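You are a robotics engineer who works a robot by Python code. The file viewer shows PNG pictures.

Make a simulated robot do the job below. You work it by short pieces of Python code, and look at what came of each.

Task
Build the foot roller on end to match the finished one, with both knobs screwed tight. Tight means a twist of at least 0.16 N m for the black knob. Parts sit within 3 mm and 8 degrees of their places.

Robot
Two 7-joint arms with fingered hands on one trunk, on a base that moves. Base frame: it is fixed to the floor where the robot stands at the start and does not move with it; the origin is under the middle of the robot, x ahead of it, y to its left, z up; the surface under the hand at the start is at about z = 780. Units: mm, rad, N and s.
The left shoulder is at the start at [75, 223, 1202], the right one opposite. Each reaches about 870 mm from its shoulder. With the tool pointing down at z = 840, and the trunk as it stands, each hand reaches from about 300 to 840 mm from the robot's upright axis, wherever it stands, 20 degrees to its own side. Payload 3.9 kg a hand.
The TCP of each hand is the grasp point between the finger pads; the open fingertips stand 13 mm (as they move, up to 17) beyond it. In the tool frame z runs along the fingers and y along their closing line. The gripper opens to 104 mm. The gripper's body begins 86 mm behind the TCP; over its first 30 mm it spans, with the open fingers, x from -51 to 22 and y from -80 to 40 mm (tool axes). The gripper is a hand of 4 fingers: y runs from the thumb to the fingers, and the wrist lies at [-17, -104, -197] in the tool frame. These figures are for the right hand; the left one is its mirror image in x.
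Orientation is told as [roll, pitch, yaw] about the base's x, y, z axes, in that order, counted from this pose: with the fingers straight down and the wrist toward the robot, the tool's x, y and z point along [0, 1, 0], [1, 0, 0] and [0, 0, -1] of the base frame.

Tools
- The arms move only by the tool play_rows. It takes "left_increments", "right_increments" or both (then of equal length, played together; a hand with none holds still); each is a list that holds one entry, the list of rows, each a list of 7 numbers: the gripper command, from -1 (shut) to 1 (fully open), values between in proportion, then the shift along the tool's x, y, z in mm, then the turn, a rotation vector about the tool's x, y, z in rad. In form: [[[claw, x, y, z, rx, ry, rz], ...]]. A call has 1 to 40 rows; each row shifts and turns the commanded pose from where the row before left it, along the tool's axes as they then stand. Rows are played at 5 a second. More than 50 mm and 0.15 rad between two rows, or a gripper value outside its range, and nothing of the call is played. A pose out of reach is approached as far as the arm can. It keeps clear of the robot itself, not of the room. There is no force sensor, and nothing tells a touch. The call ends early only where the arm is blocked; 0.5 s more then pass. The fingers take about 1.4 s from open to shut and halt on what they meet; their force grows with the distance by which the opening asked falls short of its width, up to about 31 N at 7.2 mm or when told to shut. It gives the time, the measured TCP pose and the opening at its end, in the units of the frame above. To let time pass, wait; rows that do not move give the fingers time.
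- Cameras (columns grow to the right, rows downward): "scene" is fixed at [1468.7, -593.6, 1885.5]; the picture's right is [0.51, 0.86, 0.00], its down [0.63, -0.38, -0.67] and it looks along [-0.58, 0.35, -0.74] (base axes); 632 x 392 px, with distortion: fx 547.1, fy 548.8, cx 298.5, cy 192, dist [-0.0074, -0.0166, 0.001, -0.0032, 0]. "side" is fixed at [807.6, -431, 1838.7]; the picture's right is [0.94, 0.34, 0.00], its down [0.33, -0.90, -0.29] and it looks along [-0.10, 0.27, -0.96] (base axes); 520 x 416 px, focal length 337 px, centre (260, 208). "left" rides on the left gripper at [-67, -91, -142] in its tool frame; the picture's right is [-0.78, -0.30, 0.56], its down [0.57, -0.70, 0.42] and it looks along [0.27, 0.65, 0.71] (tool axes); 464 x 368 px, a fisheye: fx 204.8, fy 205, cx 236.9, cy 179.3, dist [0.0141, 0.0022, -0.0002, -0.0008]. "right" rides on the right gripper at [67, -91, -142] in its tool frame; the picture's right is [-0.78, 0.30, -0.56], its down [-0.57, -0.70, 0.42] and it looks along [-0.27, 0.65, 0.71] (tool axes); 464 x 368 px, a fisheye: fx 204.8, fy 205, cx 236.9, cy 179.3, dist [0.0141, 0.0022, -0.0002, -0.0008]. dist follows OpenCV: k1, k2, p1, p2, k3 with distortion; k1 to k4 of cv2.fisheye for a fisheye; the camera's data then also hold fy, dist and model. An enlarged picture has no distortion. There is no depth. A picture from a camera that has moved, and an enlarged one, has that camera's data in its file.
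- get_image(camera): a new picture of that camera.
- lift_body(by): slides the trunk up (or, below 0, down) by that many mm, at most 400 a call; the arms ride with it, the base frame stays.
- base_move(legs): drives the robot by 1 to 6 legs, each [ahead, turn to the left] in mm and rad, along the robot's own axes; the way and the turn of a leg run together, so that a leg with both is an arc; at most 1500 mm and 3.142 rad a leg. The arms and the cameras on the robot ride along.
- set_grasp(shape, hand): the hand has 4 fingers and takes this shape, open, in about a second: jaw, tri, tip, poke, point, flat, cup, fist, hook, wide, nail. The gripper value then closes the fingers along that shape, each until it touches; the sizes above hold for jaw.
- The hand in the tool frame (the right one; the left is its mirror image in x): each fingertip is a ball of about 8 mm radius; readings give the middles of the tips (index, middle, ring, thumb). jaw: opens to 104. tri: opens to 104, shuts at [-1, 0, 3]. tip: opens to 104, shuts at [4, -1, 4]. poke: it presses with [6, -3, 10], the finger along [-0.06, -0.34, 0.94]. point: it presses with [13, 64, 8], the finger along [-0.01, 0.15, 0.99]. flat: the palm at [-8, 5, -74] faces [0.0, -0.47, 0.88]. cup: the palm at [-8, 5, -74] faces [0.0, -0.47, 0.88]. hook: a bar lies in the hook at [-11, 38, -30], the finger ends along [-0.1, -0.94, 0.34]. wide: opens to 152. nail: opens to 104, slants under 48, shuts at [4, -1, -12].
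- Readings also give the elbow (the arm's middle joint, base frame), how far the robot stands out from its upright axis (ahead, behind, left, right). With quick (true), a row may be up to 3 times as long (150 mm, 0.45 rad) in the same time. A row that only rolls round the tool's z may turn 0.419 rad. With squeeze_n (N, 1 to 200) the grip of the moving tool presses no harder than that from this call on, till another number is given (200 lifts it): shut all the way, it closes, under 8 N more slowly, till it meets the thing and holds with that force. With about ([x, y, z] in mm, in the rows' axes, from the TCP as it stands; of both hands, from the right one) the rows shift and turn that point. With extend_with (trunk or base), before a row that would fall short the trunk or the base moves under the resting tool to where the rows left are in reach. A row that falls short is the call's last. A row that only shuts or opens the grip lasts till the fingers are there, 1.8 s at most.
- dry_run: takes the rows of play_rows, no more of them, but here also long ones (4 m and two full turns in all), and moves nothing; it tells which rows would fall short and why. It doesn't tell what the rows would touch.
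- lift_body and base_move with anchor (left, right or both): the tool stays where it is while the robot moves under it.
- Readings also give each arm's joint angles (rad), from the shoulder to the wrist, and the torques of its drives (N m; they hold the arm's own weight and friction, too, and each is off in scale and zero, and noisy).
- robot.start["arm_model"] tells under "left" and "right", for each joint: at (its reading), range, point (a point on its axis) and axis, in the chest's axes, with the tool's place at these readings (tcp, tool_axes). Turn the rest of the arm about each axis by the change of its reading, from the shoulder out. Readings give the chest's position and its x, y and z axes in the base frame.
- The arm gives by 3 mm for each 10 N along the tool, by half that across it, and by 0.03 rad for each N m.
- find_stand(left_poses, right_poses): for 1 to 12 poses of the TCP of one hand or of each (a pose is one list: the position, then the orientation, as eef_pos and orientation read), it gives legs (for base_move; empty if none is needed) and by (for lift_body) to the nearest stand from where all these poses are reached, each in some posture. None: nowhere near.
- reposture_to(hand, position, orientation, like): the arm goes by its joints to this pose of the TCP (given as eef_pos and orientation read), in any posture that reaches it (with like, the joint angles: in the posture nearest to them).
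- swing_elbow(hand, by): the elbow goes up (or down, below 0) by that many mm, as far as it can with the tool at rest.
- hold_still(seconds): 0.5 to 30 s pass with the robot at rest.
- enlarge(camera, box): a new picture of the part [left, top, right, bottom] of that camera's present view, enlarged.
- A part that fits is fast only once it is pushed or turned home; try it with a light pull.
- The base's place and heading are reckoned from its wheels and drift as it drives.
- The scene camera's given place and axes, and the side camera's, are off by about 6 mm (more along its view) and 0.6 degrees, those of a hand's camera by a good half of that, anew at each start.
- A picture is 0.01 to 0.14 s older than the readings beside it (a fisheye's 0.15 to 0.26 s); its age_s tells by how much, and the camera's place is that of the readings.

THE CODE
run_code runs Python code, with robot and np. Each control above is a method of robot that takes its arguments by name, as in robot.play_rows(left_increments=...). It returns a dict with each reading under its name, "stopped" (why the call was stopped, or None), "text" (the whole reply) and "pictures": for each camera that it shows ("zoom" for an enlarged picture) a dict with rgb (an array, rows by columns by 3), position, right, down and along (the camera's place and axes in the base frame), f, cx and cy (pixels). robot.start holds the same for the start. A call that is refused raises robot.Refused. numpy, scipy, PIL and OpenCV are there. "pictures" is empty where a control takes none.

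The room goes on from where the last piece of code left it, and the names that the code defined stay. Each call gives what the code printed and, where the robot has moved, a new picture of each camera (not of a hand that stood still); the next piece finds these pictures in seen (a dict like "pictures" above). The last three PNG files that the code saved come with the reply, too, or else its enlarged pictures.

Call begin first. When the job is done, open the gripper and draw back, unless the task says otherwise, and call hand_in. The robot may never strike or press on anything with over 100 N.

Request:
begin()

```text
The code runs in /workdir/runs/start0.
time_s: 0.0
left_eef_pos: [459.9, 163.5, 1015.4]
left_orientation: [0.0, 0.0, -0.002]
left_gripper_width: 103.9
left_shape: jaw
left_fingertips: [[-12.2, 59.8, 3.6], [10.6, 60.1, 4.5], [35.1, 60.2, 0.4], [0.1, -60.1, 0.6]]
left_joint angles: [0.232, 0.202, -0.342, 2.442, 0.002, -1.991, 0.454]
left_joint torques: [8.97, 0.75, 1.75, 5.56, -0.77, 0.65, -0.03]
left_elbow: [169.6, 267.8, 930.8]
right_eef_pos: [554.3, -245.1, 1119.9]
right_orientation: [0.0, -0.001, 0.001]
right_gripper_width: 103.6
right_shape: jaw
right_fingertips: [[11.8, 58.8, 2.3], [-10.9, 59.8, 3.4], [-34.9, 58.8, -0.1], [0.0, -59.9, 1.6]]
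right_joint angles: [0.654, 1.114, -0.262, 2.203, 0.997, -1.674, 0.85]
right_joint torques: [11.69, 5.85, 8.34, 0.01, -1.35, 0.55, 0.31]
right_elbow: [228.3, -461.5, 1131.9]
trunk travel left (down, up): [-654.0, 286.0]
robot x, y, heading: [4.3, 0.2, -0.006]
stands out: [632.0, 235.0, 334.0, 539.0]
chest position: [-0.3, -0.3, 1201.5]
chest axes: [[1.0, 0.0, -0.0002], [0.0, 1.0, 0.0001], [0.0002, -0.0001, 1.0]]
at 0 s; pictures: scene, right, left, side
```

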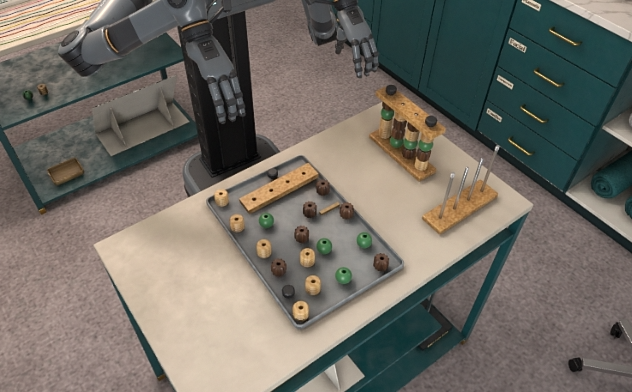

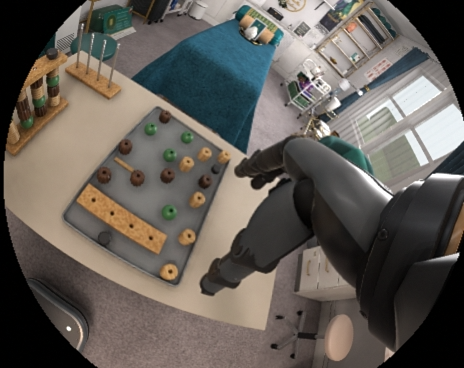

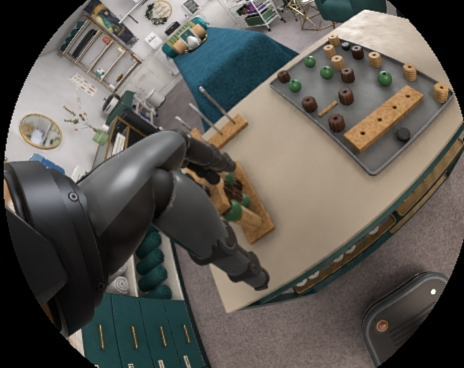

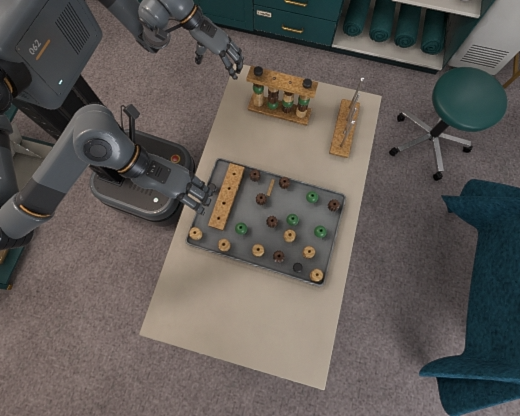

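```python
from PIL import Image
import cv2, time
def save(img,name):
    Image.fromarray(np.asarray(img).astype(np.uint8)).save(name)
Z={}
for nm,cam,box in [('a','scene',[360,75,460,190]),('b','scene',[410,135,520,245]),('c','scene',[195,145,415,335])]:
    r=robot.enlarge(camera=cam,box=box)
    Z[nm]=r['pictures']['zoom']
    print({k:(v if k!='rgb' else v.shape) for k,v in Z[nm].items()})
print(robot.start.keys())
print(robot.start['arm_model'])
for c,p in robot.start['pictures'].items():
    print(c,{k:(v if k!='rgb' else v.shape) for k,v in p.items()})
```

```text
{'position': array([1468.7, -593.6, 1885.5]), 'right': array([0.513 , 0.8584, 0.    ]), 'down': array([ 0.634 , -0.3789, -0.6742]), 'along': array([-0.5787,  0.3458, -0.7386]), 'f': 1849.9, 'cx': -62.7, 'cy': 396.0, 'age_s': 0.12, 'rgb': (389, 632, 3)}
{'position': array([1468.7, -593.6, 1885.5]), 'right': array([0.513 , 0.8584, 0.    ]), 'down': array([ 0.634 , -0.3789, -0.6742]), 'along': array([-0.5787,  0.3458, -0.7386]), 'f': 1934.9, 'cx': -275.8, 'cy': 202.0, 'age_s': 0.12, 'rgb': (389, 632, 3)}
{'position': array([1468.7, -593.6, 1885.5]), 'right': array([0.513 , 0.8584, 0.    ]), 'down': array([ 0.634 , -0.3789, -0.6742]), 'along': array([-0.5787,  0.3458, -0.7386]), 'f': 1123.0, 'cx': 301.9, 'cy': 96.3, 'age_s': 0.12, 'rgb': (389, 632, 3)}
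dict_keys(['stopped', 'text', 'time_s', 'left_eef_pos', 'left_orientation', 'left_gripper_width', 'left_shape', 'left_fingertips', 'left_joint angles', 'left_joint torques', 'left_elbow', 'right_eef_pos', 'right_orientation', 'right_gripper_width', 'right_shape', 'right_fingertips', 'right_joint angles', 'right_joint torques', 'right_elbow', 'trunk travel left (down, up)', 'robot x, y, heading', 'stands out', 'chest position', 'chest axes', 'pictures', 'arm_model'])
{'left': {'at': [0.23213, 0.20159, -0.34156, 2.44241, 0.00244, -1.99142, 0.45309], 'range': [[-1.15192, 2.96706], [-0.40143, 2.56563], [-2.56563, 2.56563], [0.03491, 2.51327], [-2.86234, 2.86234], [-2.00713, 2.00713], [-3.00197, 3.00197]], 'point': [[69.8, 153.6, 0.1], [74.5, 223.0, 0.6], [94.4, 239.6, -82.2], [167.9, 266.9, -271.2], [237.7, 218.1, -196.9], [354.2, 180.8, 9.4], [387.3, 180.9, -34.5]], 'axis': [[0.0, -0.9554, -0.2955], [0.9731, -0.068, 0.22], [-0.2291, -0.1923, 0.9542], [-0.3472, -0.8996, -0.2647], [-0.4099, 0.3995, -0.82], [-0.3493, -0.8992, -0.2635], [-0.6018, -0.0002, 0.7986]], 'slides': [False, False, False, False, False, False, False], 'tcp': [458.7, 164.1, -187.2], 'tool_axes': [[-0.0003, 1.0, 0.0], [1.0, 0.0003, 0.0], [0.0, 0.0, -1.0]]}, 'right': {'at': [0.6538, 1.113, -0.26162, 2.20295, 0.99588, -1.6729, 0.84945], 'range': [[-1.15192, 2.96706], [-0.40143, 2.56563], [-2.56563, 2.56563], [0.03491, 2.51327], [-2.86234, 2.86234], [-2.00713, 2.00713], [-3.00197, 3.00197]], 'point': [[69.8, -153.5, 0.1], [82.3, -221.7, 4.1], [118.6, -295.9, -22.4], [229.5, -460.1, -73.6], [305.6, -393.9, -22.5], [449.9, -261.5, 115.8], [483.0, -261.5, 71.9]], 'axis': [[0.0, -0.9553, 0.2956], [-0.7937, -0.1798, -0.5812], [0.4181, -0.8551, -0.3065], [-0.2216, -0.4232, 0.8785], [0.4636, 0.7468, 0.4767], [0.5995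, -0.6606, 0.4519], [0.6017, -0.0003, -0.7987]], 'slides': [False, False, False, False, False, False, False], 'tcp': [554.4, -244.7, -80.7], 'tool_axes': [[0.0004, 1.0, -0.0001], [1.0, -0.0004, -0.0001], [-0.0001, -0.0001, -1.0]]}}
scene {'position': array([1468.7, -593.6, 1885.5]), 'right': array([0.513 , 0.8584, 0.    ]), 'down': array([ 0.634 , -0.3789, -0.6742]), 'along': array([-0.5787,  0.3458, -0.7386]), 'f': 547.1, 'cx': 298.5, 'cy': 192.0, 'fy': 548.8, 'dist': array([-0.0074, -0.0166,  0.001 , -0.0032,  0.    ]), 'model': 'radial', 'age_s': 0.12, 'rgb': (392, 632, 3)}
right {'position': array([ 464.2, -179.2, 1263.3]), 'right': array([ 0.2961, -0.7761,  0.5568]), 'down': array([-0.7014, -0.5724, -0.4248]), 'along': array([ 0.6484, -0.2648, -0.7137]), 'f': 204.8, 'cx': 236.9, 'cy': 179.3, 'fy': 205.0, 'dist': array([ 0.0141,  0.0022, -0.0002, -0.0008]), 'model': 'fisheye', 'age_s': 0.257, 'rgb': (368, 464, 3)}
left {'position': array([ 368.7,   96.6, 1156.1]), 'right': array([-0.2967, -0.775 , -0.5579]), 'down': array([-0.7012,  0.5734, -0.4238]), 'along': array([ 0.6483,  0.2655, -0.7136]), 'f': 204.8, 'cx': 236.9, 'cy': 179.3, 'fy': 205.0, 'dist': array([ 0.0141,  0.0022, -0.0002, -0.0008]), 'model': 'fisheye', 'age_s': 0.235, 'rgb': (368, 464, 3)}
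side {'position': array([ 807.6, -431. , 1838.7]), 'right': array([0.939 , 0.3439, 0.    ]), 'down': array([ 0.3294, -0.8992, -0.288 ]), 'along': array([-0.099 ,  0.2704, -0.9576]), 'f': 337.0, 'cx': 260.0, 'cy': 208.0, 'age_s': 0.129, 'rgb': (416, 520, 3)}
at 0 s; pictures: 002_zoom.png, 003_zoom.png, 004_zoom.png
```

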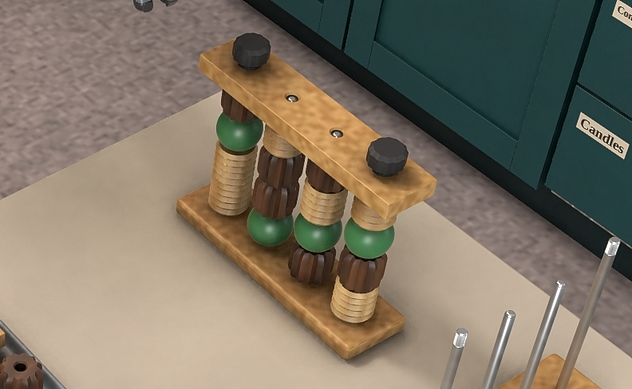

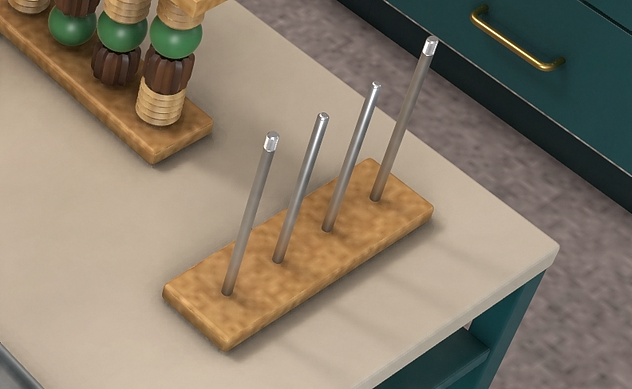

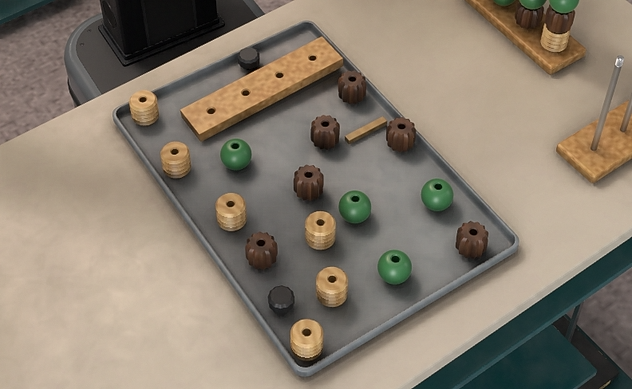

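```python
for nm,cam,box in [('d','side',[240,60,330,130]),('e','side',[310,70,390,165]),('f','side',[180,150,355,295])]:
    r=robot.enlarge(camera=cam,box=box)
    Z[nm]=r['pictures']['zoom']
    print({k:(v if k!='rgb' else v.shape) for k,v in Z[nm].items()})
```

```text
{'position': array([ 807.6, -431. , 1838.7]), 'right': array([0.939 , 0.3439, 0.    ]), 'down': array([ 0.3294, -0.8992, -0.288 ]), 'along': array([-0.099 ,  0.2704, -0.9576]), 'f': 1947.0, 'cx': 115.6, 'cy': 860.9, 'age_s': 0.129, 'rgb': (416, 520, 3)}
{'position': array([ 807.6, -431. , 1838.7]), 'right': array([0.939 , 0.3439, 0.    ]), 'down': array([ 0.3294, -0.8992, -0.288 ]), 'along': array([-0.099 ,  0.2704, -0.9576]), 'f': 1475.6, 'cx': -134.1, 'cy': 604.3, 'age_s': 0.129, 'rgb': (416, 520, 3)}
{'position': array([ 807.6, -431. , 1838.7]), 'right': array([0.939 , 0.3439, 0.    ]), 'down': array([ 0.3294, -0.8992, -0.288 ]), 'along': array([-0.099 ,  0.2704, -0.9576]), 'f': 966.8, 'cx': 238.5, 'cy': 166.4, 'age_s': 0.129, 'rgb': (416, 520, 3)}
at 0 s; pictures: 005_zoom.png, 006_zoom.png, 007_zoom.png
```

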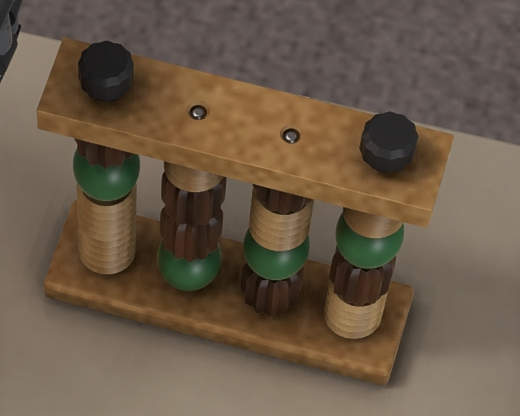

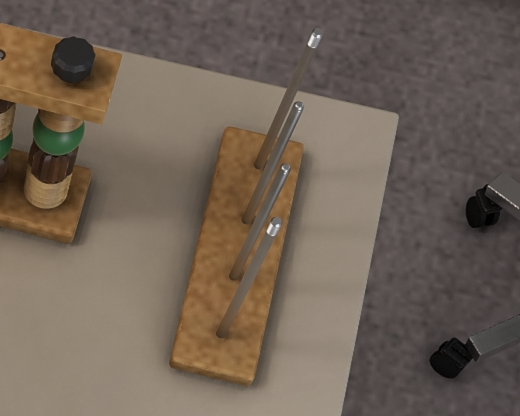

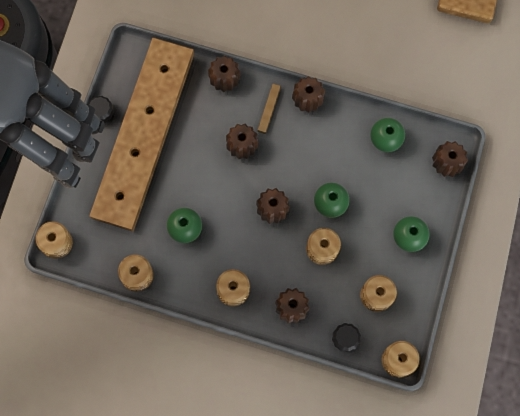

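```python
from scipy.spatial.transform import Rotation as Rot
def camR(p): return np.array([p['right'],p['down'],p['along']],float)
def ray(p,uv):
    u,v=uv
    fy=p.get('fy',p['f'])
    K=np.array([[p['f'],0,p['cx']],[0,fy,p['cy']],[0,0,1.]])
    m=p.get('model')
    if m=='fisheye':
        x=(u-p['cx'])/p['f']; y=(v-p['cy'])/fy
        td=np.hypot(x,y); t=td; k=p['dist']
        for i in range(20):
            t=td/(1+k[0]*t**2+k[1]*t**4+k[2]*t**6+k[3]*t**8)
        d=np.array([np.sin(t)*x/max(td,1e-9),np.sin(t)*y/max(td,1e-9),np.cos(t)])
    elif m=='radial':
        q=cv2.undistortPoints(np.array([[[u,v]]],float),K,np.array(p['dist'],float))[0,0]
        d=np.array([q[0],q[1],1.])
    else:
        d=np.array([(u-p['cx'])/p['f'],(v-p['cy'])/fy,1.])
    d=camR(p).T@d
    return np.array(p['position'],float),d/np.linalg.norm(d)
def proj(p,X):
    c=camR(p)@(np.array(X,float)-p['position'])
    fy=p.get('fy',p['f']); m=p.get('model')
    if m=='fisheye':
        r=np.hypot(c[0],c[1]); t=np.arctan2(r,c[2]); k=p['dist']
        td=t*(1+k[0]*t**2+k[1]*t**4+k[2]*t**6+k[3]*t**8)
        return np.array([p['cx']+p['f']*td*c[0]/r,p['cy']+fy*td*c[1]/r])
    if m=='radial':
        K=np.array([[p['f'],0,p['cx']],[0,fy,p['cy']],[0,0,1.]])
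        return cv2.projectPoints(c[None],np.zeros(3),np.zeros(3),K,np.array(p['dist'],float))[0][0,0]
    return np.array([p['cx']+p['f']*c[0]/c[2],p['cy']+fy*c[1]/c[2]])
def tri(*obs):
    A=np.zeros((3,3));b=np.zeros(3);rs=[]
    for p,uv in obs:
        o,d=ray(p,uv);M=np.eye(3)-np.outer(d,d);A+=M;b+=M@o;rs.append((o,M))
    X=np.linalg.solve(A,b)
    return X,[round(float(np.linalg.norm(M@(X-o))),1) for o,M in rs]
def onz(p,uv,z):
    o,d=ray(p,uv); return o+d*(z-o[2])/d[2]
np.set_printoptions(precision=1,suppress=True)
print('rod tops')
for a,b in [((272,136),(276,223)),((323,116),(286,168)),((377,85),(299,105)),((432,40),(317,34))]:
    print(tri((Z['b'],a),(Z['e'],b)))
print('rod bottoms')
for a,b in [((227,293),(222,334)),((277,261),(235,277)),((327,229),(248,221)),((376,198),(261,166))]:
    print(tri((Z['b'],a),(Z['e'],b)))
print('base corners')
for a,b in [((163,289),(172,360)),((226,341),(254,376)),((434,205),(304,144)),((371,158),(225,127))]:
    print(tri((Z['b'],a),(Z['e'],b)))
print('finished')
for a,b in [((252,44),(106,64)),((292,98),(198,112)),((336,133),(290,135)),((387,150),(389,135)),((200,55),(38,113)),((390,208),(430,209)),((436,177),(453,134)),((348,348),(388,371)),((177,201),(45,284))]:
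    print(tri((Z['a'],a),(Z['d'],b)))
print('beads')
B0={'L1':((143,96),(52,239)),'L2':((174,151),(134,271)),'L3':((230,202),(233,287)),'L4':((320,221),(324,244)),'L5':((332,278),(380,291)),'L6':((307,332),(402,358)),
'D1':((352,77),(224,69)),'D2':((324,122),(241,139)),'D3':((402,125),(310,91)),'D4':((309,174),(273,204)),'D5':((261,242),(293,305)),'D6':((473,232),(453,155)),
'G1':((235,145),(184,224)),'G2':((355,197),(333,198)),'G3':((438,186),(390,131)),'G4':((395,258),(414,232)),
'K1':((248,54),(100,107)),'K2':((281,295),(346,336)),'H1':((211,110),(119,196)),'H2':((245,92),(135,152)),'H3':((279,75),(149,110)),'H4':((312,58),(164,69))}
for k,(a,b) in B0.items(): print(k,tri((Z['c'],a),(Z['f'],b)))
```

```text
rod tops
(array([885.3, 169.5, 966. ]), [7.9, 7.9])
(array([881.3, 221.7, 954.2]), [8.0, 8.0])
(array([876.6, 276. , 951.9]), [8.3, 8.3])
(array([872.1, 326.4, 965.7]), [8.9, 8.9])
rod bottoms
(array([886.3, 169.9, 804.9]), [7.9, 7.9])
(array([882.1, 221.1, 805.2]), [8.1, 8.1])
(array([878. , 272.8, 806.1]), [8.6, 8.6])
(array([874.2, 324.9, 806.8]), [9.0, 9.0])
base corners
(array([856.3, 137.4, 799.3]), [7.2, 7.2])
(array([919.1, 142.8, 803.8]), [6.3, 6.3])
(array([901.4, 357.7, 805.9]), [9.3, 9.3])
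(array([837.2, 356.6, 799.4]), [9.9, 9.9])
finished
(array([564. , 231.1, 980.1]), [9.0, 9.0])
(array([615. , 235.2, 958.9]), [8.8, 8.8])
(array([665.7, 238.8, 957.9]), [8.6, 8.6])
(array([717.4, 242.4, 976.6]), [8.3, 8.3])
(array([535.7, 202.9, 962.1]), [8.9, 8.9])
(array([749.3, 224.5, 951.5]), [7.9, 7.9])
(array([747.6, 267.8, 960.6]), [8.9, 8.9])
(array([750.1, 213.3, 807. ]), [8.1, 8.1])
(array([535.8, 198.2, 808.1]), [8.5, 8.5])
beads
L1 (array([ 550.6, -285.3,  846.6]), [7.6, 7.6])
L2 (array([ 641.6, -286.9,  834.4]), [6.2, 6.2])
L3 (array([ 745.4, -266.5,  835.8]), [6.9, 6.9])
L4 (array([ 820. , -189.2,  831.4]), [6.9, 6.9])
L5 (array([ 891.4, -216.7,  828.4]), [6.4, 6.4])
L6 (array([ 934.1, -274.7,  826.1]), [6.3, 6.3])
D1 (array([651.2, -38.7, 836.5]), [8.0, 8.0])
D2 (array([ 697.4, -109.5,  836.4]), [8.0, 8.0])
D3 (array([750. , -29. , 834.2]), [8.5, 8.5])
D4 (array([ 754.6, -165.6,  831.7]), [7.9, 7.9])
D5 (array([ 810.5, -262. ,  831.6]), [6.9, 6.9])
D6 (array([921.2, -44.9, 826.8]), [6.9, 6.9])
G1 (array([ 673.2, -220.9,  836.8]), [7.2, 7.2])
G2 (array([ 813.1, -137.8,  833.6]), [7.7, 7.7])
G3 (array([847.8, -42.6, 829.5]), [7.4, 7.4])
G4 (array([ 906.2, -143.3,  830. ]), [7.0, 7.0])
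K1 (array([ 534.8, -125.9,  824. ]), [6.6, 6.6])
K2 (array([ 873.4, -271.7,  814.4]), [6.1, 6.1])
H1 (array([ 592.7, -212.5,  818.5]), [7.0, 7.0])
H2 (array([ 590.8, -161.2,  821.8]), [6.4, 6.4])
H3 (array([ 587.1, -109.2,  821.4]), [7.0, 7.0])
H4 (array([585.4, -58.1, 824.4]), [7.3, 7.3])
at 0 s; pictures: none, as the robot has not moved
```

```python
S=robot.start['pictures']
for a,b in [((94,245),(141,334)),((533,207),(381,95))]:
    print(tri((S['scene'],a),(S['side'],b)), onz(S['scene'],a,780), onz(S['side'],b,780))
print(onz(S['side'],(236,65),780), onz(S['side'],(325,389),780))
for nm,cam,box in [('g','scene',[170,130,300,240]),('h','scene',[265,265,335,335]),('i','left',[250,180,464,368])]:
    r=robot.enlarge(camera=cam,box=box)
    Z[nm]=r['pictures']['zoom']
print(robot.find_stand(right_poses=[[934,-275,815,0,0,-0.3],[872,326,1000,0,0,0.3],[550,-285,815,0,0,-0.5],[535,-126,810,0,0,-0.2]]))
```

```text
(array([ 508.4, -610.9,  798.6]), [2.9, 2.9]) [ 493.4 -608.4  780. ] [ 502.1 -617.1  780. ]
(array([967.6, 439.9, 769. ]), [5.4, 5.4]) [971.9 436.9 780. ] [964.6 424.  780. ]
[420.3 364.2 780. ] [1054.2 -570.2  780. ]
{'stopped': None, 'text': 'legs: [[0.0, 0.785], [106.1, 0.0], [0.0, 0.262]]\nby: -100.0', 'legs': [[0.0, 0.785], [106.1, 0.0], [0.0, 0.262]], 'by': -100.0, 'pictures': {}}
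at 0 s; pictures: scene, side, 008_zoom.png, 009_zoom.png, 010_zoom.png
```

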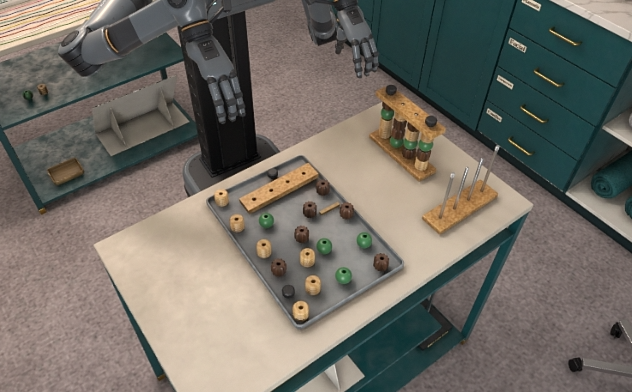

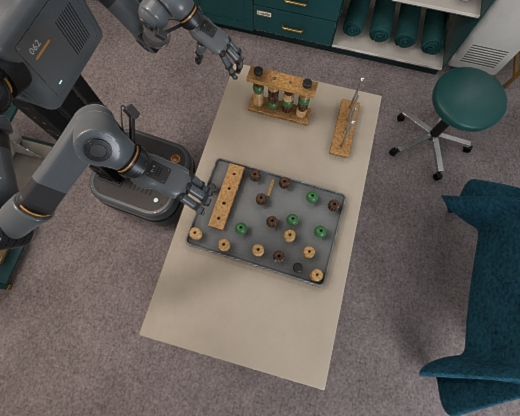

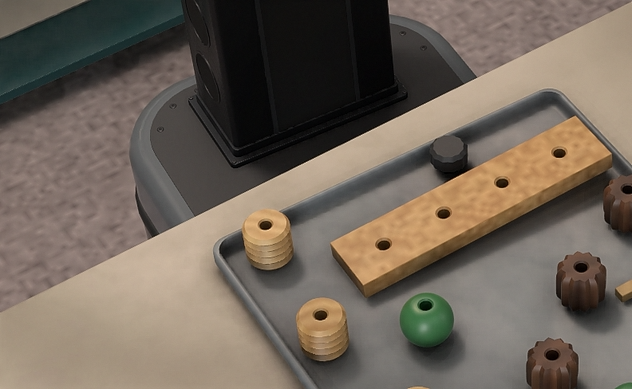

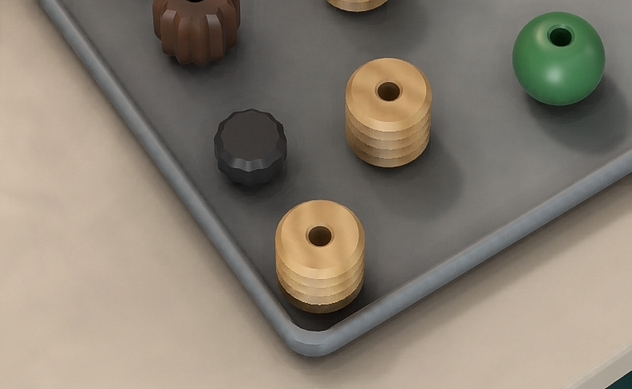

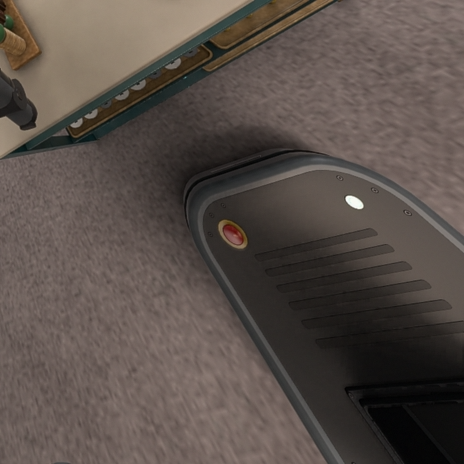

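```python
r=robot.enlarge(camera='side',box=[80,120,220,235]);Z['j']=r['pictures']['zoom']
print(tri((S['side'],(176,158)),(Z['i'],(233,234))), tri((S['side'],(156,200)),(Z['i'],(354,202))))
for z in (150,200,250,300):
    print(z,[onz(Z['i'],uv,z) for uv in [(260,163),(195,185),(200,260),(240,350)]])
print('table',[onz(Z['i'],uv,780) for uv in [(2,155),(250,0)]])
print('leg foot?',[onz(Z['i'],uv,0) for uv in [(95,142)]])
for z in (100,200,300,400): print('shelf',z,[onz(Z['i'],uv,z) for uv in [(95,138),(335,0)]])
r=robot.enlarge(camera='left',box=[230,140,464,320]);Z['k']=r['pictures']['zoom']
r=robot.enlarge(camera='scene',box=[270,200,560,392]);Z['l']=r['pictures']['zoom']
```

```text
(array([147. , 121.5, 252. ]), [2.0, 2.0]) (array([ 141.3, -117.1,  234.9]), [2.7, 2.7])
150 [array([227.8, -41.3, 150. ]), array([228.1, 132.8, 150. ]), array([ 96.7, 233.9, 150. ]), array([-38.1, 262.3, 150. ])]
200 [array([234.8, -34.5, 200. ]), array([235.1, 131. , 200. ]), array([110.2, 227. , 200. ]), array([-17.8, 254. , 200. ])]
250 [array([241.8, -27.6, 250. ]), array([242. , 129.2, 250. ]), array([123.8, 220.2, 250. ]), array([  2.4, 245.8, 250. ])]
300 [array([248.8, -20.8, 300. ]), array([249. , 127.4, 300. ]), array([137.3, 213.4, 300. ]), array([ 22.6, 237.6, 300. ])]
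table [array([420.2, 341.5, 780. ]), array([452.3, -77.3, 780. ])]
leg foot? [array([420.1, 377.1,   0. ])]
shelf 100 [array([427. , 345.4, 100. ]), array([ 493. , -527.4,  100. ])]
shelf 200 [array([421.5, 321.8, 200. ]), array([ 481.2, -468.3,  200. ])]
shelf 300 [array([416. , 298.3, 300. ]), array([ 469.5, -409.2,  300. ])]
shelf 400 [array([410.4, 274.7, 400. ]), array([ 457.7, -350.1,  400. ])]
at 0 s; pictures: 013_zoom.png, 014_zoom.png, 015_zoom.png
```

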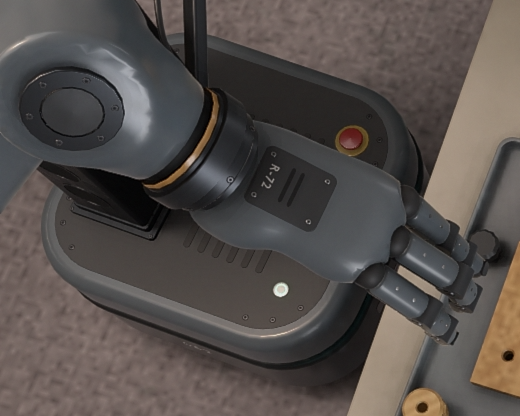

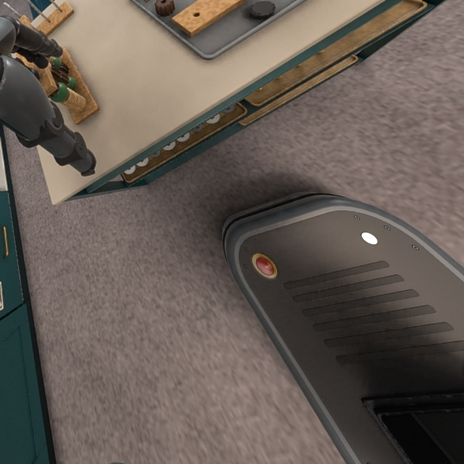

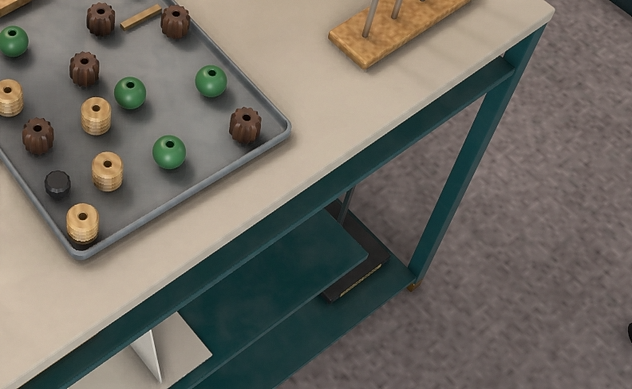

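```python
print('cabinet foot',[onz(S['side'],uv,0) for uv in [(250,38),(330,52),(420,68)]],[onz(S['scene'],uv,0) for uv in [(385,75),(480,152),(620,250)]])
print('counter',[onz(S['scene'],uv,900) for uv in [(560,0),(630,37)]])
AM=robot.start['arm_model']
def fk(hand,q):
    m=AM[hand]; R=np.eye(3); t=np.zeros(3); pts=[]
    for i in range(7):
        p=np.array(m['point'][i]);a=np.array(m['axis'][i]);a=a/np.linalg.norm(a)
        pts.append(R@p+t)
        Ri=Rot.from_rotvec(a*(q[i]-m['at'][i])).as_matrix()
        t=R@(p-Ri@p)+t; R=R@Ri
    return R@np.array(m['tcp'])+t, R@np.array(m['tool_axes']).T, np.array(pts)
R0=np.array([[0,1,0],[1,0,0],[0,0,-1.]]).T
def o2R(o): return Rot.from_euler('xyz',o).as_matrix()@R0
def R2o(R): return Rot.from_matrix(R@R0.T).as_euler('xyz')
print(fk('right',robot.start['right_joint angles']))
rows=[[[1,0,0,0,0,0,0],[1,0,50,0,0,0,0]]]
print(robot.dry_run(right_increments=rows))
```

```text
cabinet foot [array([ 144.3, 1184.7,    0. ]), array([ 681.7, 1260. ,   -0. ]), array([1268.3, 1340.3,   -0. ])] [array([-538.2, 1191.8,    0. ]), array([ 226.2, 1210.9,    0. ]), array([ 987.6, 1303.8,    0. ])]
counter [array([ 376.3, 1167.9,  900. ]), array([ 665.1, 1179.2,  900. ])]
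(array([ 554.1, -245. ,  -80.9]), array([[ 0.,  1., -0.],
       [ 1., -0., -0.],
       [-0., -0., -1.]]), array([[  69.8, -153.5,    0.1],
       [  82.3, -221.7,    4.1],
       [ 118.6, -295.9,  -22.3],
       [ 229.4, -460.2,  -73.4],
       [ 305.5, -394. ,  -22.3],
       [ 449.9, -261.5,  115.8],
       [ 482.9, -261.6,   71.9]]))
{'stopped': None, 'text': 'every row is in reach\nright fingertips at the last pose, as now bent (base frame): [[664.0, -233.0, 1118.0], [665.0, -256.0, 1117.0], [664.0, -280.0, 1121.0], [545.0, -245.0, 1120.0]]', 'every row is in reach': '', 'right fingertips at the last pose, as now bent (base frame)': [[664.0, -233.0, 1118.0], [665.0, -256.0, 1117.0], [664.0, -280.0, 1121.0], [545.0, -245.0, 1120.0]], 'pictures': {}}
at 0 s; pictures: scene, side
```

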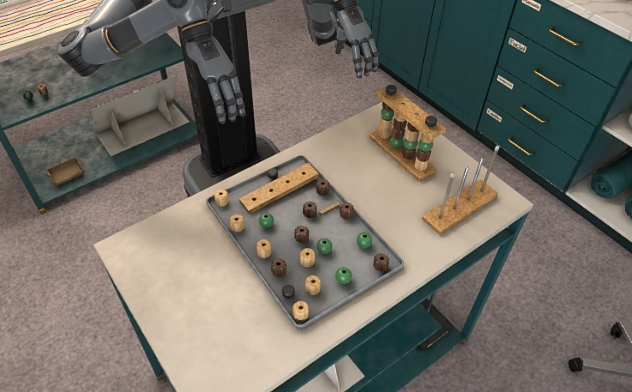

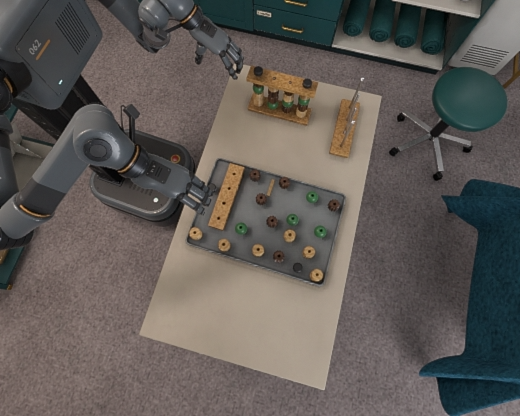

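```python
ST={'r':robot.start}
def upd(r):
    if 'right_eef_pos' in r: ST['r']=r
    if r.get('stopped'): print('STOPPED',r['stopped'])
    return r
r=upd(robot.lift_body(by=120))
r=upd(robot.base_move(legs=[[0,1.15],[235,0],[0,-1.06]]))
print(r['text'])
```

```text
time_s: 9.5
left_eef_pos: [529.8, 434.9, 1133.4]
left_orientation: [0.001, 0.0, 0.114]
left_gripper_width: 103.9
left_shape: jaw
left_fingertips: [[-12.2, 59.8, 3.6], [10.6, 60.1, 4.5], [35.1, 60.2, 0.4], [0.1, -60.1, 0.6]]
left_joint angles: [0.234, 0.201, -0.342, 2.443, 0.002, -1.993, 0.454]
left_joint torques: [8.52, 0.68, 1.82, 5.61, -0.7, 0.67, -0.04]
left_elbow: [228.4, 503.8, 1050.6]
right_eef_pos: [669.1, 40.8, 1240.0]
right_orientation: [0.001, -0.001, 0.113]
right_gripper_width: 103.5
right_shape: jaw
right_fingertips: [[11.8, 58.8, 2.3], [-10.9, 59.8, 3.4], [-34.4, 59.3, 0.0], [0.0, -59.9, 1.6]]
right_joint angles: [0.653, 1.112, -0.26, 2.204, 0.997, -1.674, 0.85]
right_joint torques: [12.23, 5.4, 7.93, 0.08, -1.37, 0.47, 0.29]
right_elbow: [368.5, -214.0, 1247.3]
trunk travel left (down, up): [-774.0, 166.0]
robot x, y, heading: [91.2, 218.7, 0.11]
stands out: [632.0, 235.0, 335.0, 539.0]
chest position: [91.4, 220.1, 1321.7]
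chest axes: [[0.9936, 0.113, -0.0002], [-0.113, 0.9936, -0.0005], [0.0002, 0.0005, 1.0]]
at 10 s; pictures: scene, right, left, side
```

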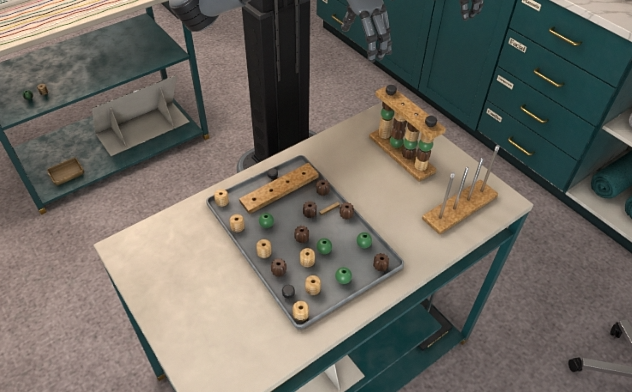

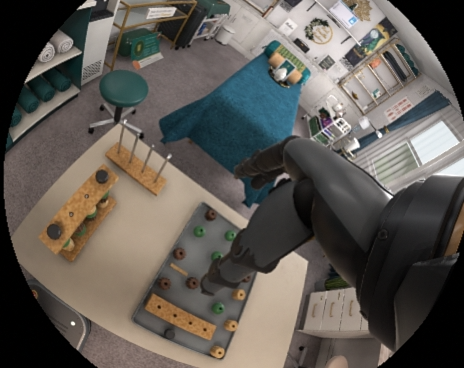

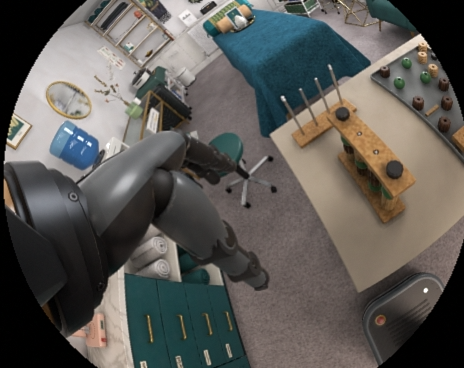

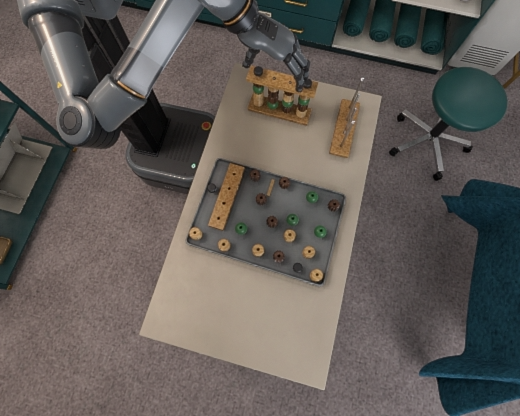

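```python
r=robot.enlarge(camera='left',box=[320,220,464,350]);p=r['pictures']['zoom'];Z['m']=p
L=seen['left']
print([onz(L,uv,780) for uv in [(360,291),(440,240)]],[onz(L,uv,240) for uv in [(366,308),(400,282),(425,273)]])
```

```text
[array([419.8, 377.7, 780. ]), array([428.7, 164.7, 780. ])] [array([304.1, 400.4, 240. ]), array([343.7, 214.8, 240. ]), array([319.1,  91.2, 240. ])]
at 10 s; pictures: 021_zoom.png
```

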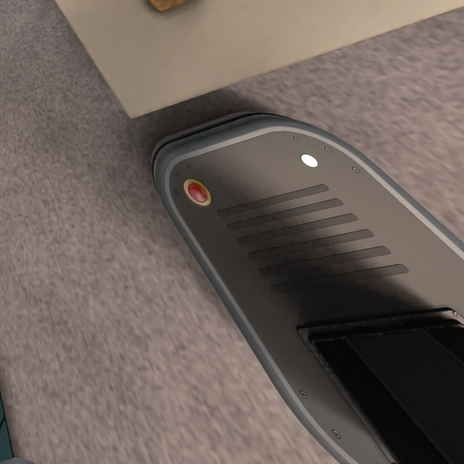

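```python
r=upd(robot.base_move(legs=[[65,0]]))
print(r['text'])
GR={'left':1.0,'right':1.0}
def pose(h,r=None):
    r=r or ST['r']
    return np.array(r[h+'_eef_pos'],float), o2R(r[h+'_orientation'])
def mkrows(p0,Ra,wps,g,step=40,rstep=0.13):
    rows=[];p=p0.copy();R=Ra.copy()
    for (p1,R1) in wps:
        p1=np.array(p1,float)
        rv=Rot.from_matrix(R.T@R1).as_rotvec()
        n=int(max(1,np.ceil(np.linalg.norm(p1-p)/step),np.ceil(np.linalg.norm(rv)/rstep)))
        dp=(p1-p)/n
        for i in range(n):
            rows.append([float(g)]+[float(x) for x in R.T@dp]+[float(x) for x in rv/n])
            R=R@Rot.from_rotvec(rv/n).as_matrix()
        p=p1
    return rows
def Ry(yaw,pitch=0,roll=0): return o2R([roll,pitch,yaw])
p,R=pose('right')
for tgt,yaw in [([872,326,1010],0.4),([885,170,1010],0.3),([934,-275,815],-0.4),([921,-45,815],0),([550,-285,815],-0.6),([535,-126,800],-0.3)]:
    print(tgt,robot.dry_run(right_increments=[mkrows(p,R,[(tgt,Ry(yaw))],1)])['text'])
```

```text
time_s: 11.1
left_eef_pos: [598.1, 442.2, 1132.2]
left_orientation: [-0.001, 0.004, 0.113]
left_gripper_width: 103.9
left_shape: jaw
left_fingertips: [[-12.2, 59.8, 3.6], [10.6, 60.1, 4.5], [35.1, 60.2, 0.4], [0.1, -60.1, 0.6]]
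left_joint angles: [0.234, 0.201, -0.34, 2.442, 0.003, -1.995, 0.454]
left_joint torques: [9.02, 0.33, 1.87, 5.97, -0.71, 0.54, -0.04]
left_elbow: [297.6, 513.5, 1049.4]
right_eef_pos: [739.9, 46.5, 1238.6]
right_orientation: [0.0, 0.007, 0.113]
right_gripper_width: 103.5
right_shape: jaw
right_fingertips: [[11.8, 58.8, 2.3], [-10.9, 59.8, 3.4], [-34.4, 59.3, 0.0], [0.0, -59.9, 1.6]]
right_joint angles: [0.654, 1.112, -0.262, 2.203, 0.997, -1.674, 0.848]
right_joint torques: [12.26, 5.59, 8.59, 0.49, -1.27, 0.48, 0.26]
right_elbow: [437.2, -204.0, 1247.2]
trunk travel left (down, up): [-774.0, 166.0]
robot x, y, heading: [156.8, 226.7, 0.113]
stands out: [635.0, 242.0, 334.0, 539.0]
chest position: [161.5, 227.3, 1321.5]
chest axes: [[0.9935, 0.1135, -0.003], [-0.1135, 0.9935, 0.0002], [0.003, 0.0001, 1.0]]
[872, 326, 1010] every row is in reach
right fingertips at the last pose, as now bent (base frame): [[920.0, 361.0, 1010.0], [930.0, 340.0, 1009.0], [939.0, 318.0, 1013.0], [815.0, 303.0, 1012.0]]
[885, 170, 1010] every row is in reach
right fingertips at the last pose, as now bent (base frame): [[936.0, 200.0, 1010.0], [944.0, 178.0, 1009.0], [951.0, 155.0, 1013.0], [826.0, 153.0, 1012.0]]
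[934, -275, 815] right hand would fall short: row 14, 15 (row 14: the arm is stretched; short by 27.0 mm and 0.017 rad; the last pose is in reach with the trunk moved by -150.0 mm; with extend_with the robot looks for a place from which the rows are in reach)
right fingertips at the last pose, as now bent (base frame): [[993.0, -286.0, 815.0], [985.0, -308.0, 814.0], [975.0, -330.0, 818.0], [878.0, -251.0, 816.0]]
[921, -45, 815] every row is in reach
right fingertips at the last pose, as now bent (base frame): [[979.0, -32.0, 815.0], [980.0, -55.0, 814.0], [980.0, -79.0, 818.0], [860.0, -44.0, 817.0]]
[550, -285, 815] every row is in reach
right fingertips at the last pose, as now bent (base frame): [[605.0, -308.0, 813.0], [593.0, -327.0, 812.0], [580.0, -347.0, 816.0], [500.0, -251.0, 814.0]]
[535, -126, 800] every row is in reach
right fingertips at the last pose, as now bent (base frame): [[594.0, -131.0, 798.0], [589.0, -153.0, 797.0], [582.0, -176.0, 801.0], [477.0, -108.0, 799.0]]
at 11 s; pictures: scene, right, left, side
```

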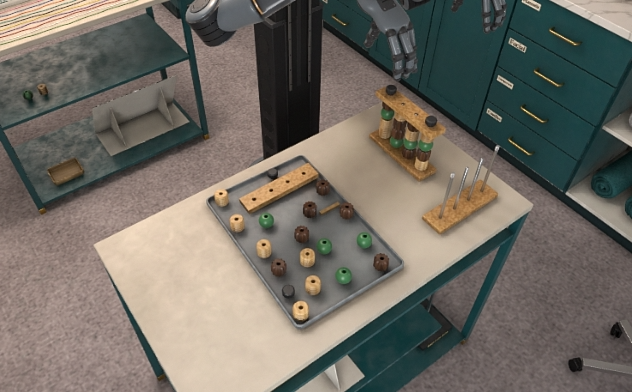

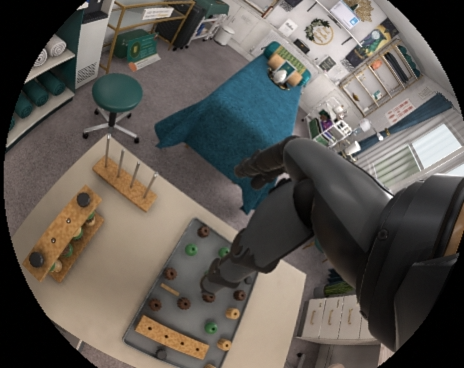

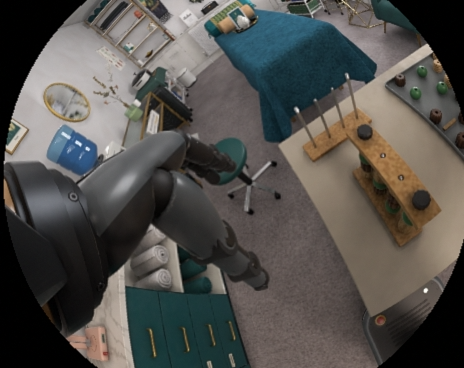

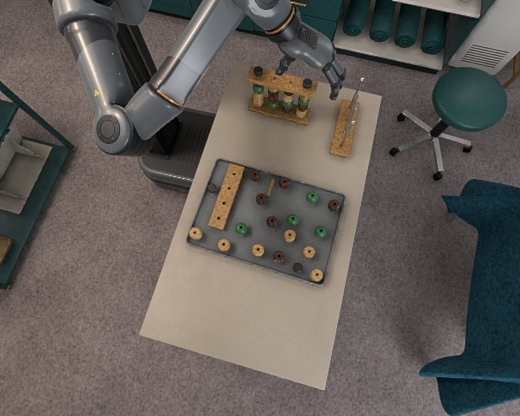

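```python
r=upd(robot.hold_still(seconds=1.5))
print(r['right_eef_pos'],r['right_orientation'],r['chest position'],r['chest axes'])
def go(h,wps,g=None,step=40,rstep=0.13,base=None,**kw):
    if g is not None: GR[h]=g
    p,R=pose(h) if base is None else base
    rows=mkrows(p,R,wps,GR[h],step,rstep)
    r=None
    for i in range(0,len(rows),40):
        r=upd(robot.play_rows(**{h+'_increments':[rows[i:i+40]]},**kw))
        if r.get('stopped'): break
    return r
def show(h,r=None):
    r=r or ST['r']
    print(h,'t',r['time_s'],'pos',r[h+'_eef_pos'],'ori',r[h+'_orientation'],'w',r[h+'_gripper_width'],'elbow',r[h+'_elbow'],'q',r[h+'_joint angles'],'chestz',r['chest position'][2])
r=go('left',[([520,640,1150],Ry(0.6))]);show('left')
r=upd(robot.set_grasp(shape='tri',hand='right'))
r=go('right',[([740,-150,1150],Ry(-0.2))]);show('right')
r=upd(robot.lift_body(by=-100))
r=go('right',[([760,-200,960],Ry(-0.2))]);show('right')
print(r['text']); print(r['pictures'].keys())
```

```text
[737.1, 46.0, 1240.6] [-0.001, 0.0, 0.113] [158.1, 226.5, 1321.9] [[0.9936, 0.1133, -0.0001], [-0.1133, 0.9936, 0.0], [0.0001, 0.0, 1.0]]
left t 14.1 pos [560.6, 527.9, 1139.9] ori [-0.001, 0.001, 0.324] w 103.9 elbow [293.8, 414.4, 1046.6] q [0.201, -0.155, -0.051, 2.471, -0.353, -2.011, 0.047] chestz 1322.0
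right t 16.8 pos [739.0, -148.5, 1148.0] ori [-0.001, 0.0, -0.199] w 103.5 elbow [324.4, -249.4, 1215.4] q [0.052, 1.173, 0.12, 2.087, 0.85, -1.431, 0.737] chestz 1322.0
right t 19.8 pos [756.6, -198.4, 960.2] ori [-0.002, 0.0, -0.199] w 103.5 elbow [309.7, -241.9, 1089.0] q [-0.012, 1.1, 0.04, 1.894, 0.764, -1.201, 0.616] chestz 1220.7
time_s: 19.8
left_eef_pos: [561.7, 528.3, 1039.5]
left_orientation: [0.002, 0.004, 0.325]
left_gripper_width: 103.9
left_shape: jaw
left_fingertips: [[-12.2, 59.8, 3.6], [10.6, 60.1, 4.5], [35.1, 60.2, 0.4], [0.1, -60.1, 0.6]]
left_joint angles: [0.204, -0.157, -0.051, 2.468, -0.358, -2.011, 0.044]
left_joint torques: [7.84, 0.12, -1.3, 4.9, -0.44, 0.72, -0.03]
left_elbow: [291.3, 419.1, 946.9]
right_eef_pos: [756.6, -198.4, 960.2]
right_orientation: [-0.002, 0.0, -0.199]
right_gripper_width: 103.5
right_shape: tri
right_fingertips: [[11.8, 58.8, 2.3], [-10.9, 59.8, 3.4], [-29.7, -7.2, -54.4], [0.0, -59.9, 1.6]]
right_joint angles: [-0.012, 1.1, 0.04, 1.894, 0.764, -1.201, 0.616]
right_joint torques: [8.53, 9.34, 9.36, 3.0, -1.42, 0.74, 0.36]
right_elbow: [309.7, -241.9, 1089.0]
right joints allow a turn about the tool's z of: [2.443, -3.316]
trunk travel left (down, up): [-674.0, 266.0]
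robot x, y, heading: [156.4, 226.7, 0.113]
stands out: [620.0, 242.0, 312.0, 554.0]
chest position: [157.4, 225.6, 1220.7]
chest axes: [[0.9936, 0.1133, 0.0], [-0.1133, 0.9936, -0.0002], [-0.0001, 0.0002, 1.0]]
dict_keys([])
at 20 s; pictures: scene, right, left, side
```

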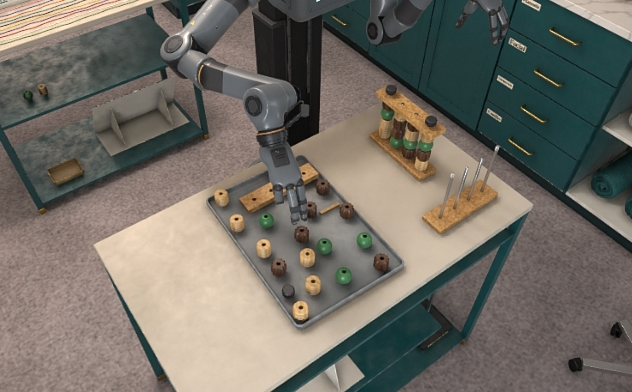

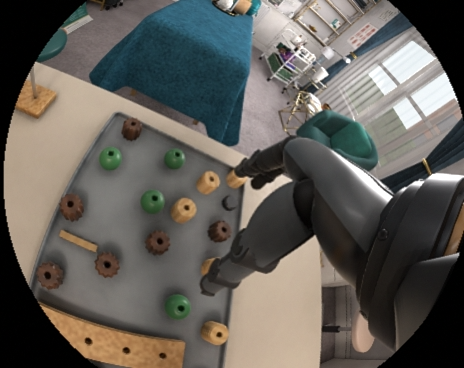

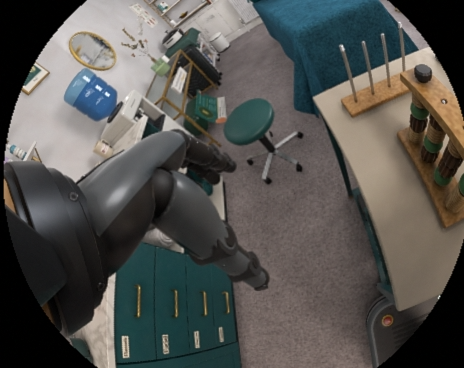

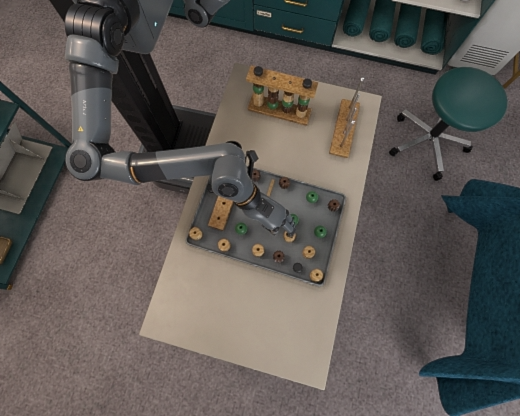

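```python
SZ={'scene':(632,392),'side':(520,416),'left':(464,368),'right':(464,368)}
def zoom(cam,uv,half=39):
    W,H=SZ[cam]
    hy=half*H/W if cam in('scene','side') else half
    u=min(max(uv[0],half),W-half); v=min(max(uv[1],hy),H-hy)
    box=[int(round(u-half)),int(round(v-hy)),int(round(u+half)),int(round(v+hy))]
    return robot.enlarge(camera=cam,box=box)['pictures']['zoom']
t=time.time()
za=zoom('right',(168,208));zb=zoom('right',(135,253));print(time.time()-t)
print({k:(v if k!='rgb' else v.shape) for k,v in za.items()})
print({k:(v if k!='rgb' else v.shape) for k,v in seen['right'].items()})
print(repr(za['right'].tolist()))
r=upd(robot.hold_still(seconds=0.5));show('right')
```

```text
3.057042121887207
{'position': array([ 679.8, -115.1, 1103. ]), 'right': array([ 0.1, -0.8,  0.6]), 'down': array([-0.8, -0.4, -0.4]), 'along': array([ 0.6, -0.4, -0.7]), 'f': 1018.2, 'cx': 613.6, 'cy': 67.8, 'age_s': 0.258, 'rgb': (464, 464, 3)}
{'position': array([ 679.8, -115.1, 1103. ]), 'right': array([ 0.1, -0.8,  0.6]), 'down': array([-0.8, -0.4, -0.4]), 'along': array([ 0.6, -0.4, -0.7]), 'f': 204.8, 'cx': 236.9, 'cy': 179.3, 'fy': 205.0, 'dist': array([ 0.,  0., -0., -0.]), 'model': 'fisheye', 'age_s': 0.258, 'rgb': (368, 464, 3)}
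[0.1406, -0.8171, 0.5591]
right t 20.3 pos [756.7, -198.4, 960.2] ori [-0.002, 0.0, -0.199] w 103.5 elbow [309.7, -241.9, 1089.0] q [-0.012, 1.1, 0.042, 1.895, 0.763, -1.201, 0.618] chestz 1220.7
at 20 s; pictures: scene, side, 037_zoom.png, 038_zoom.png
```

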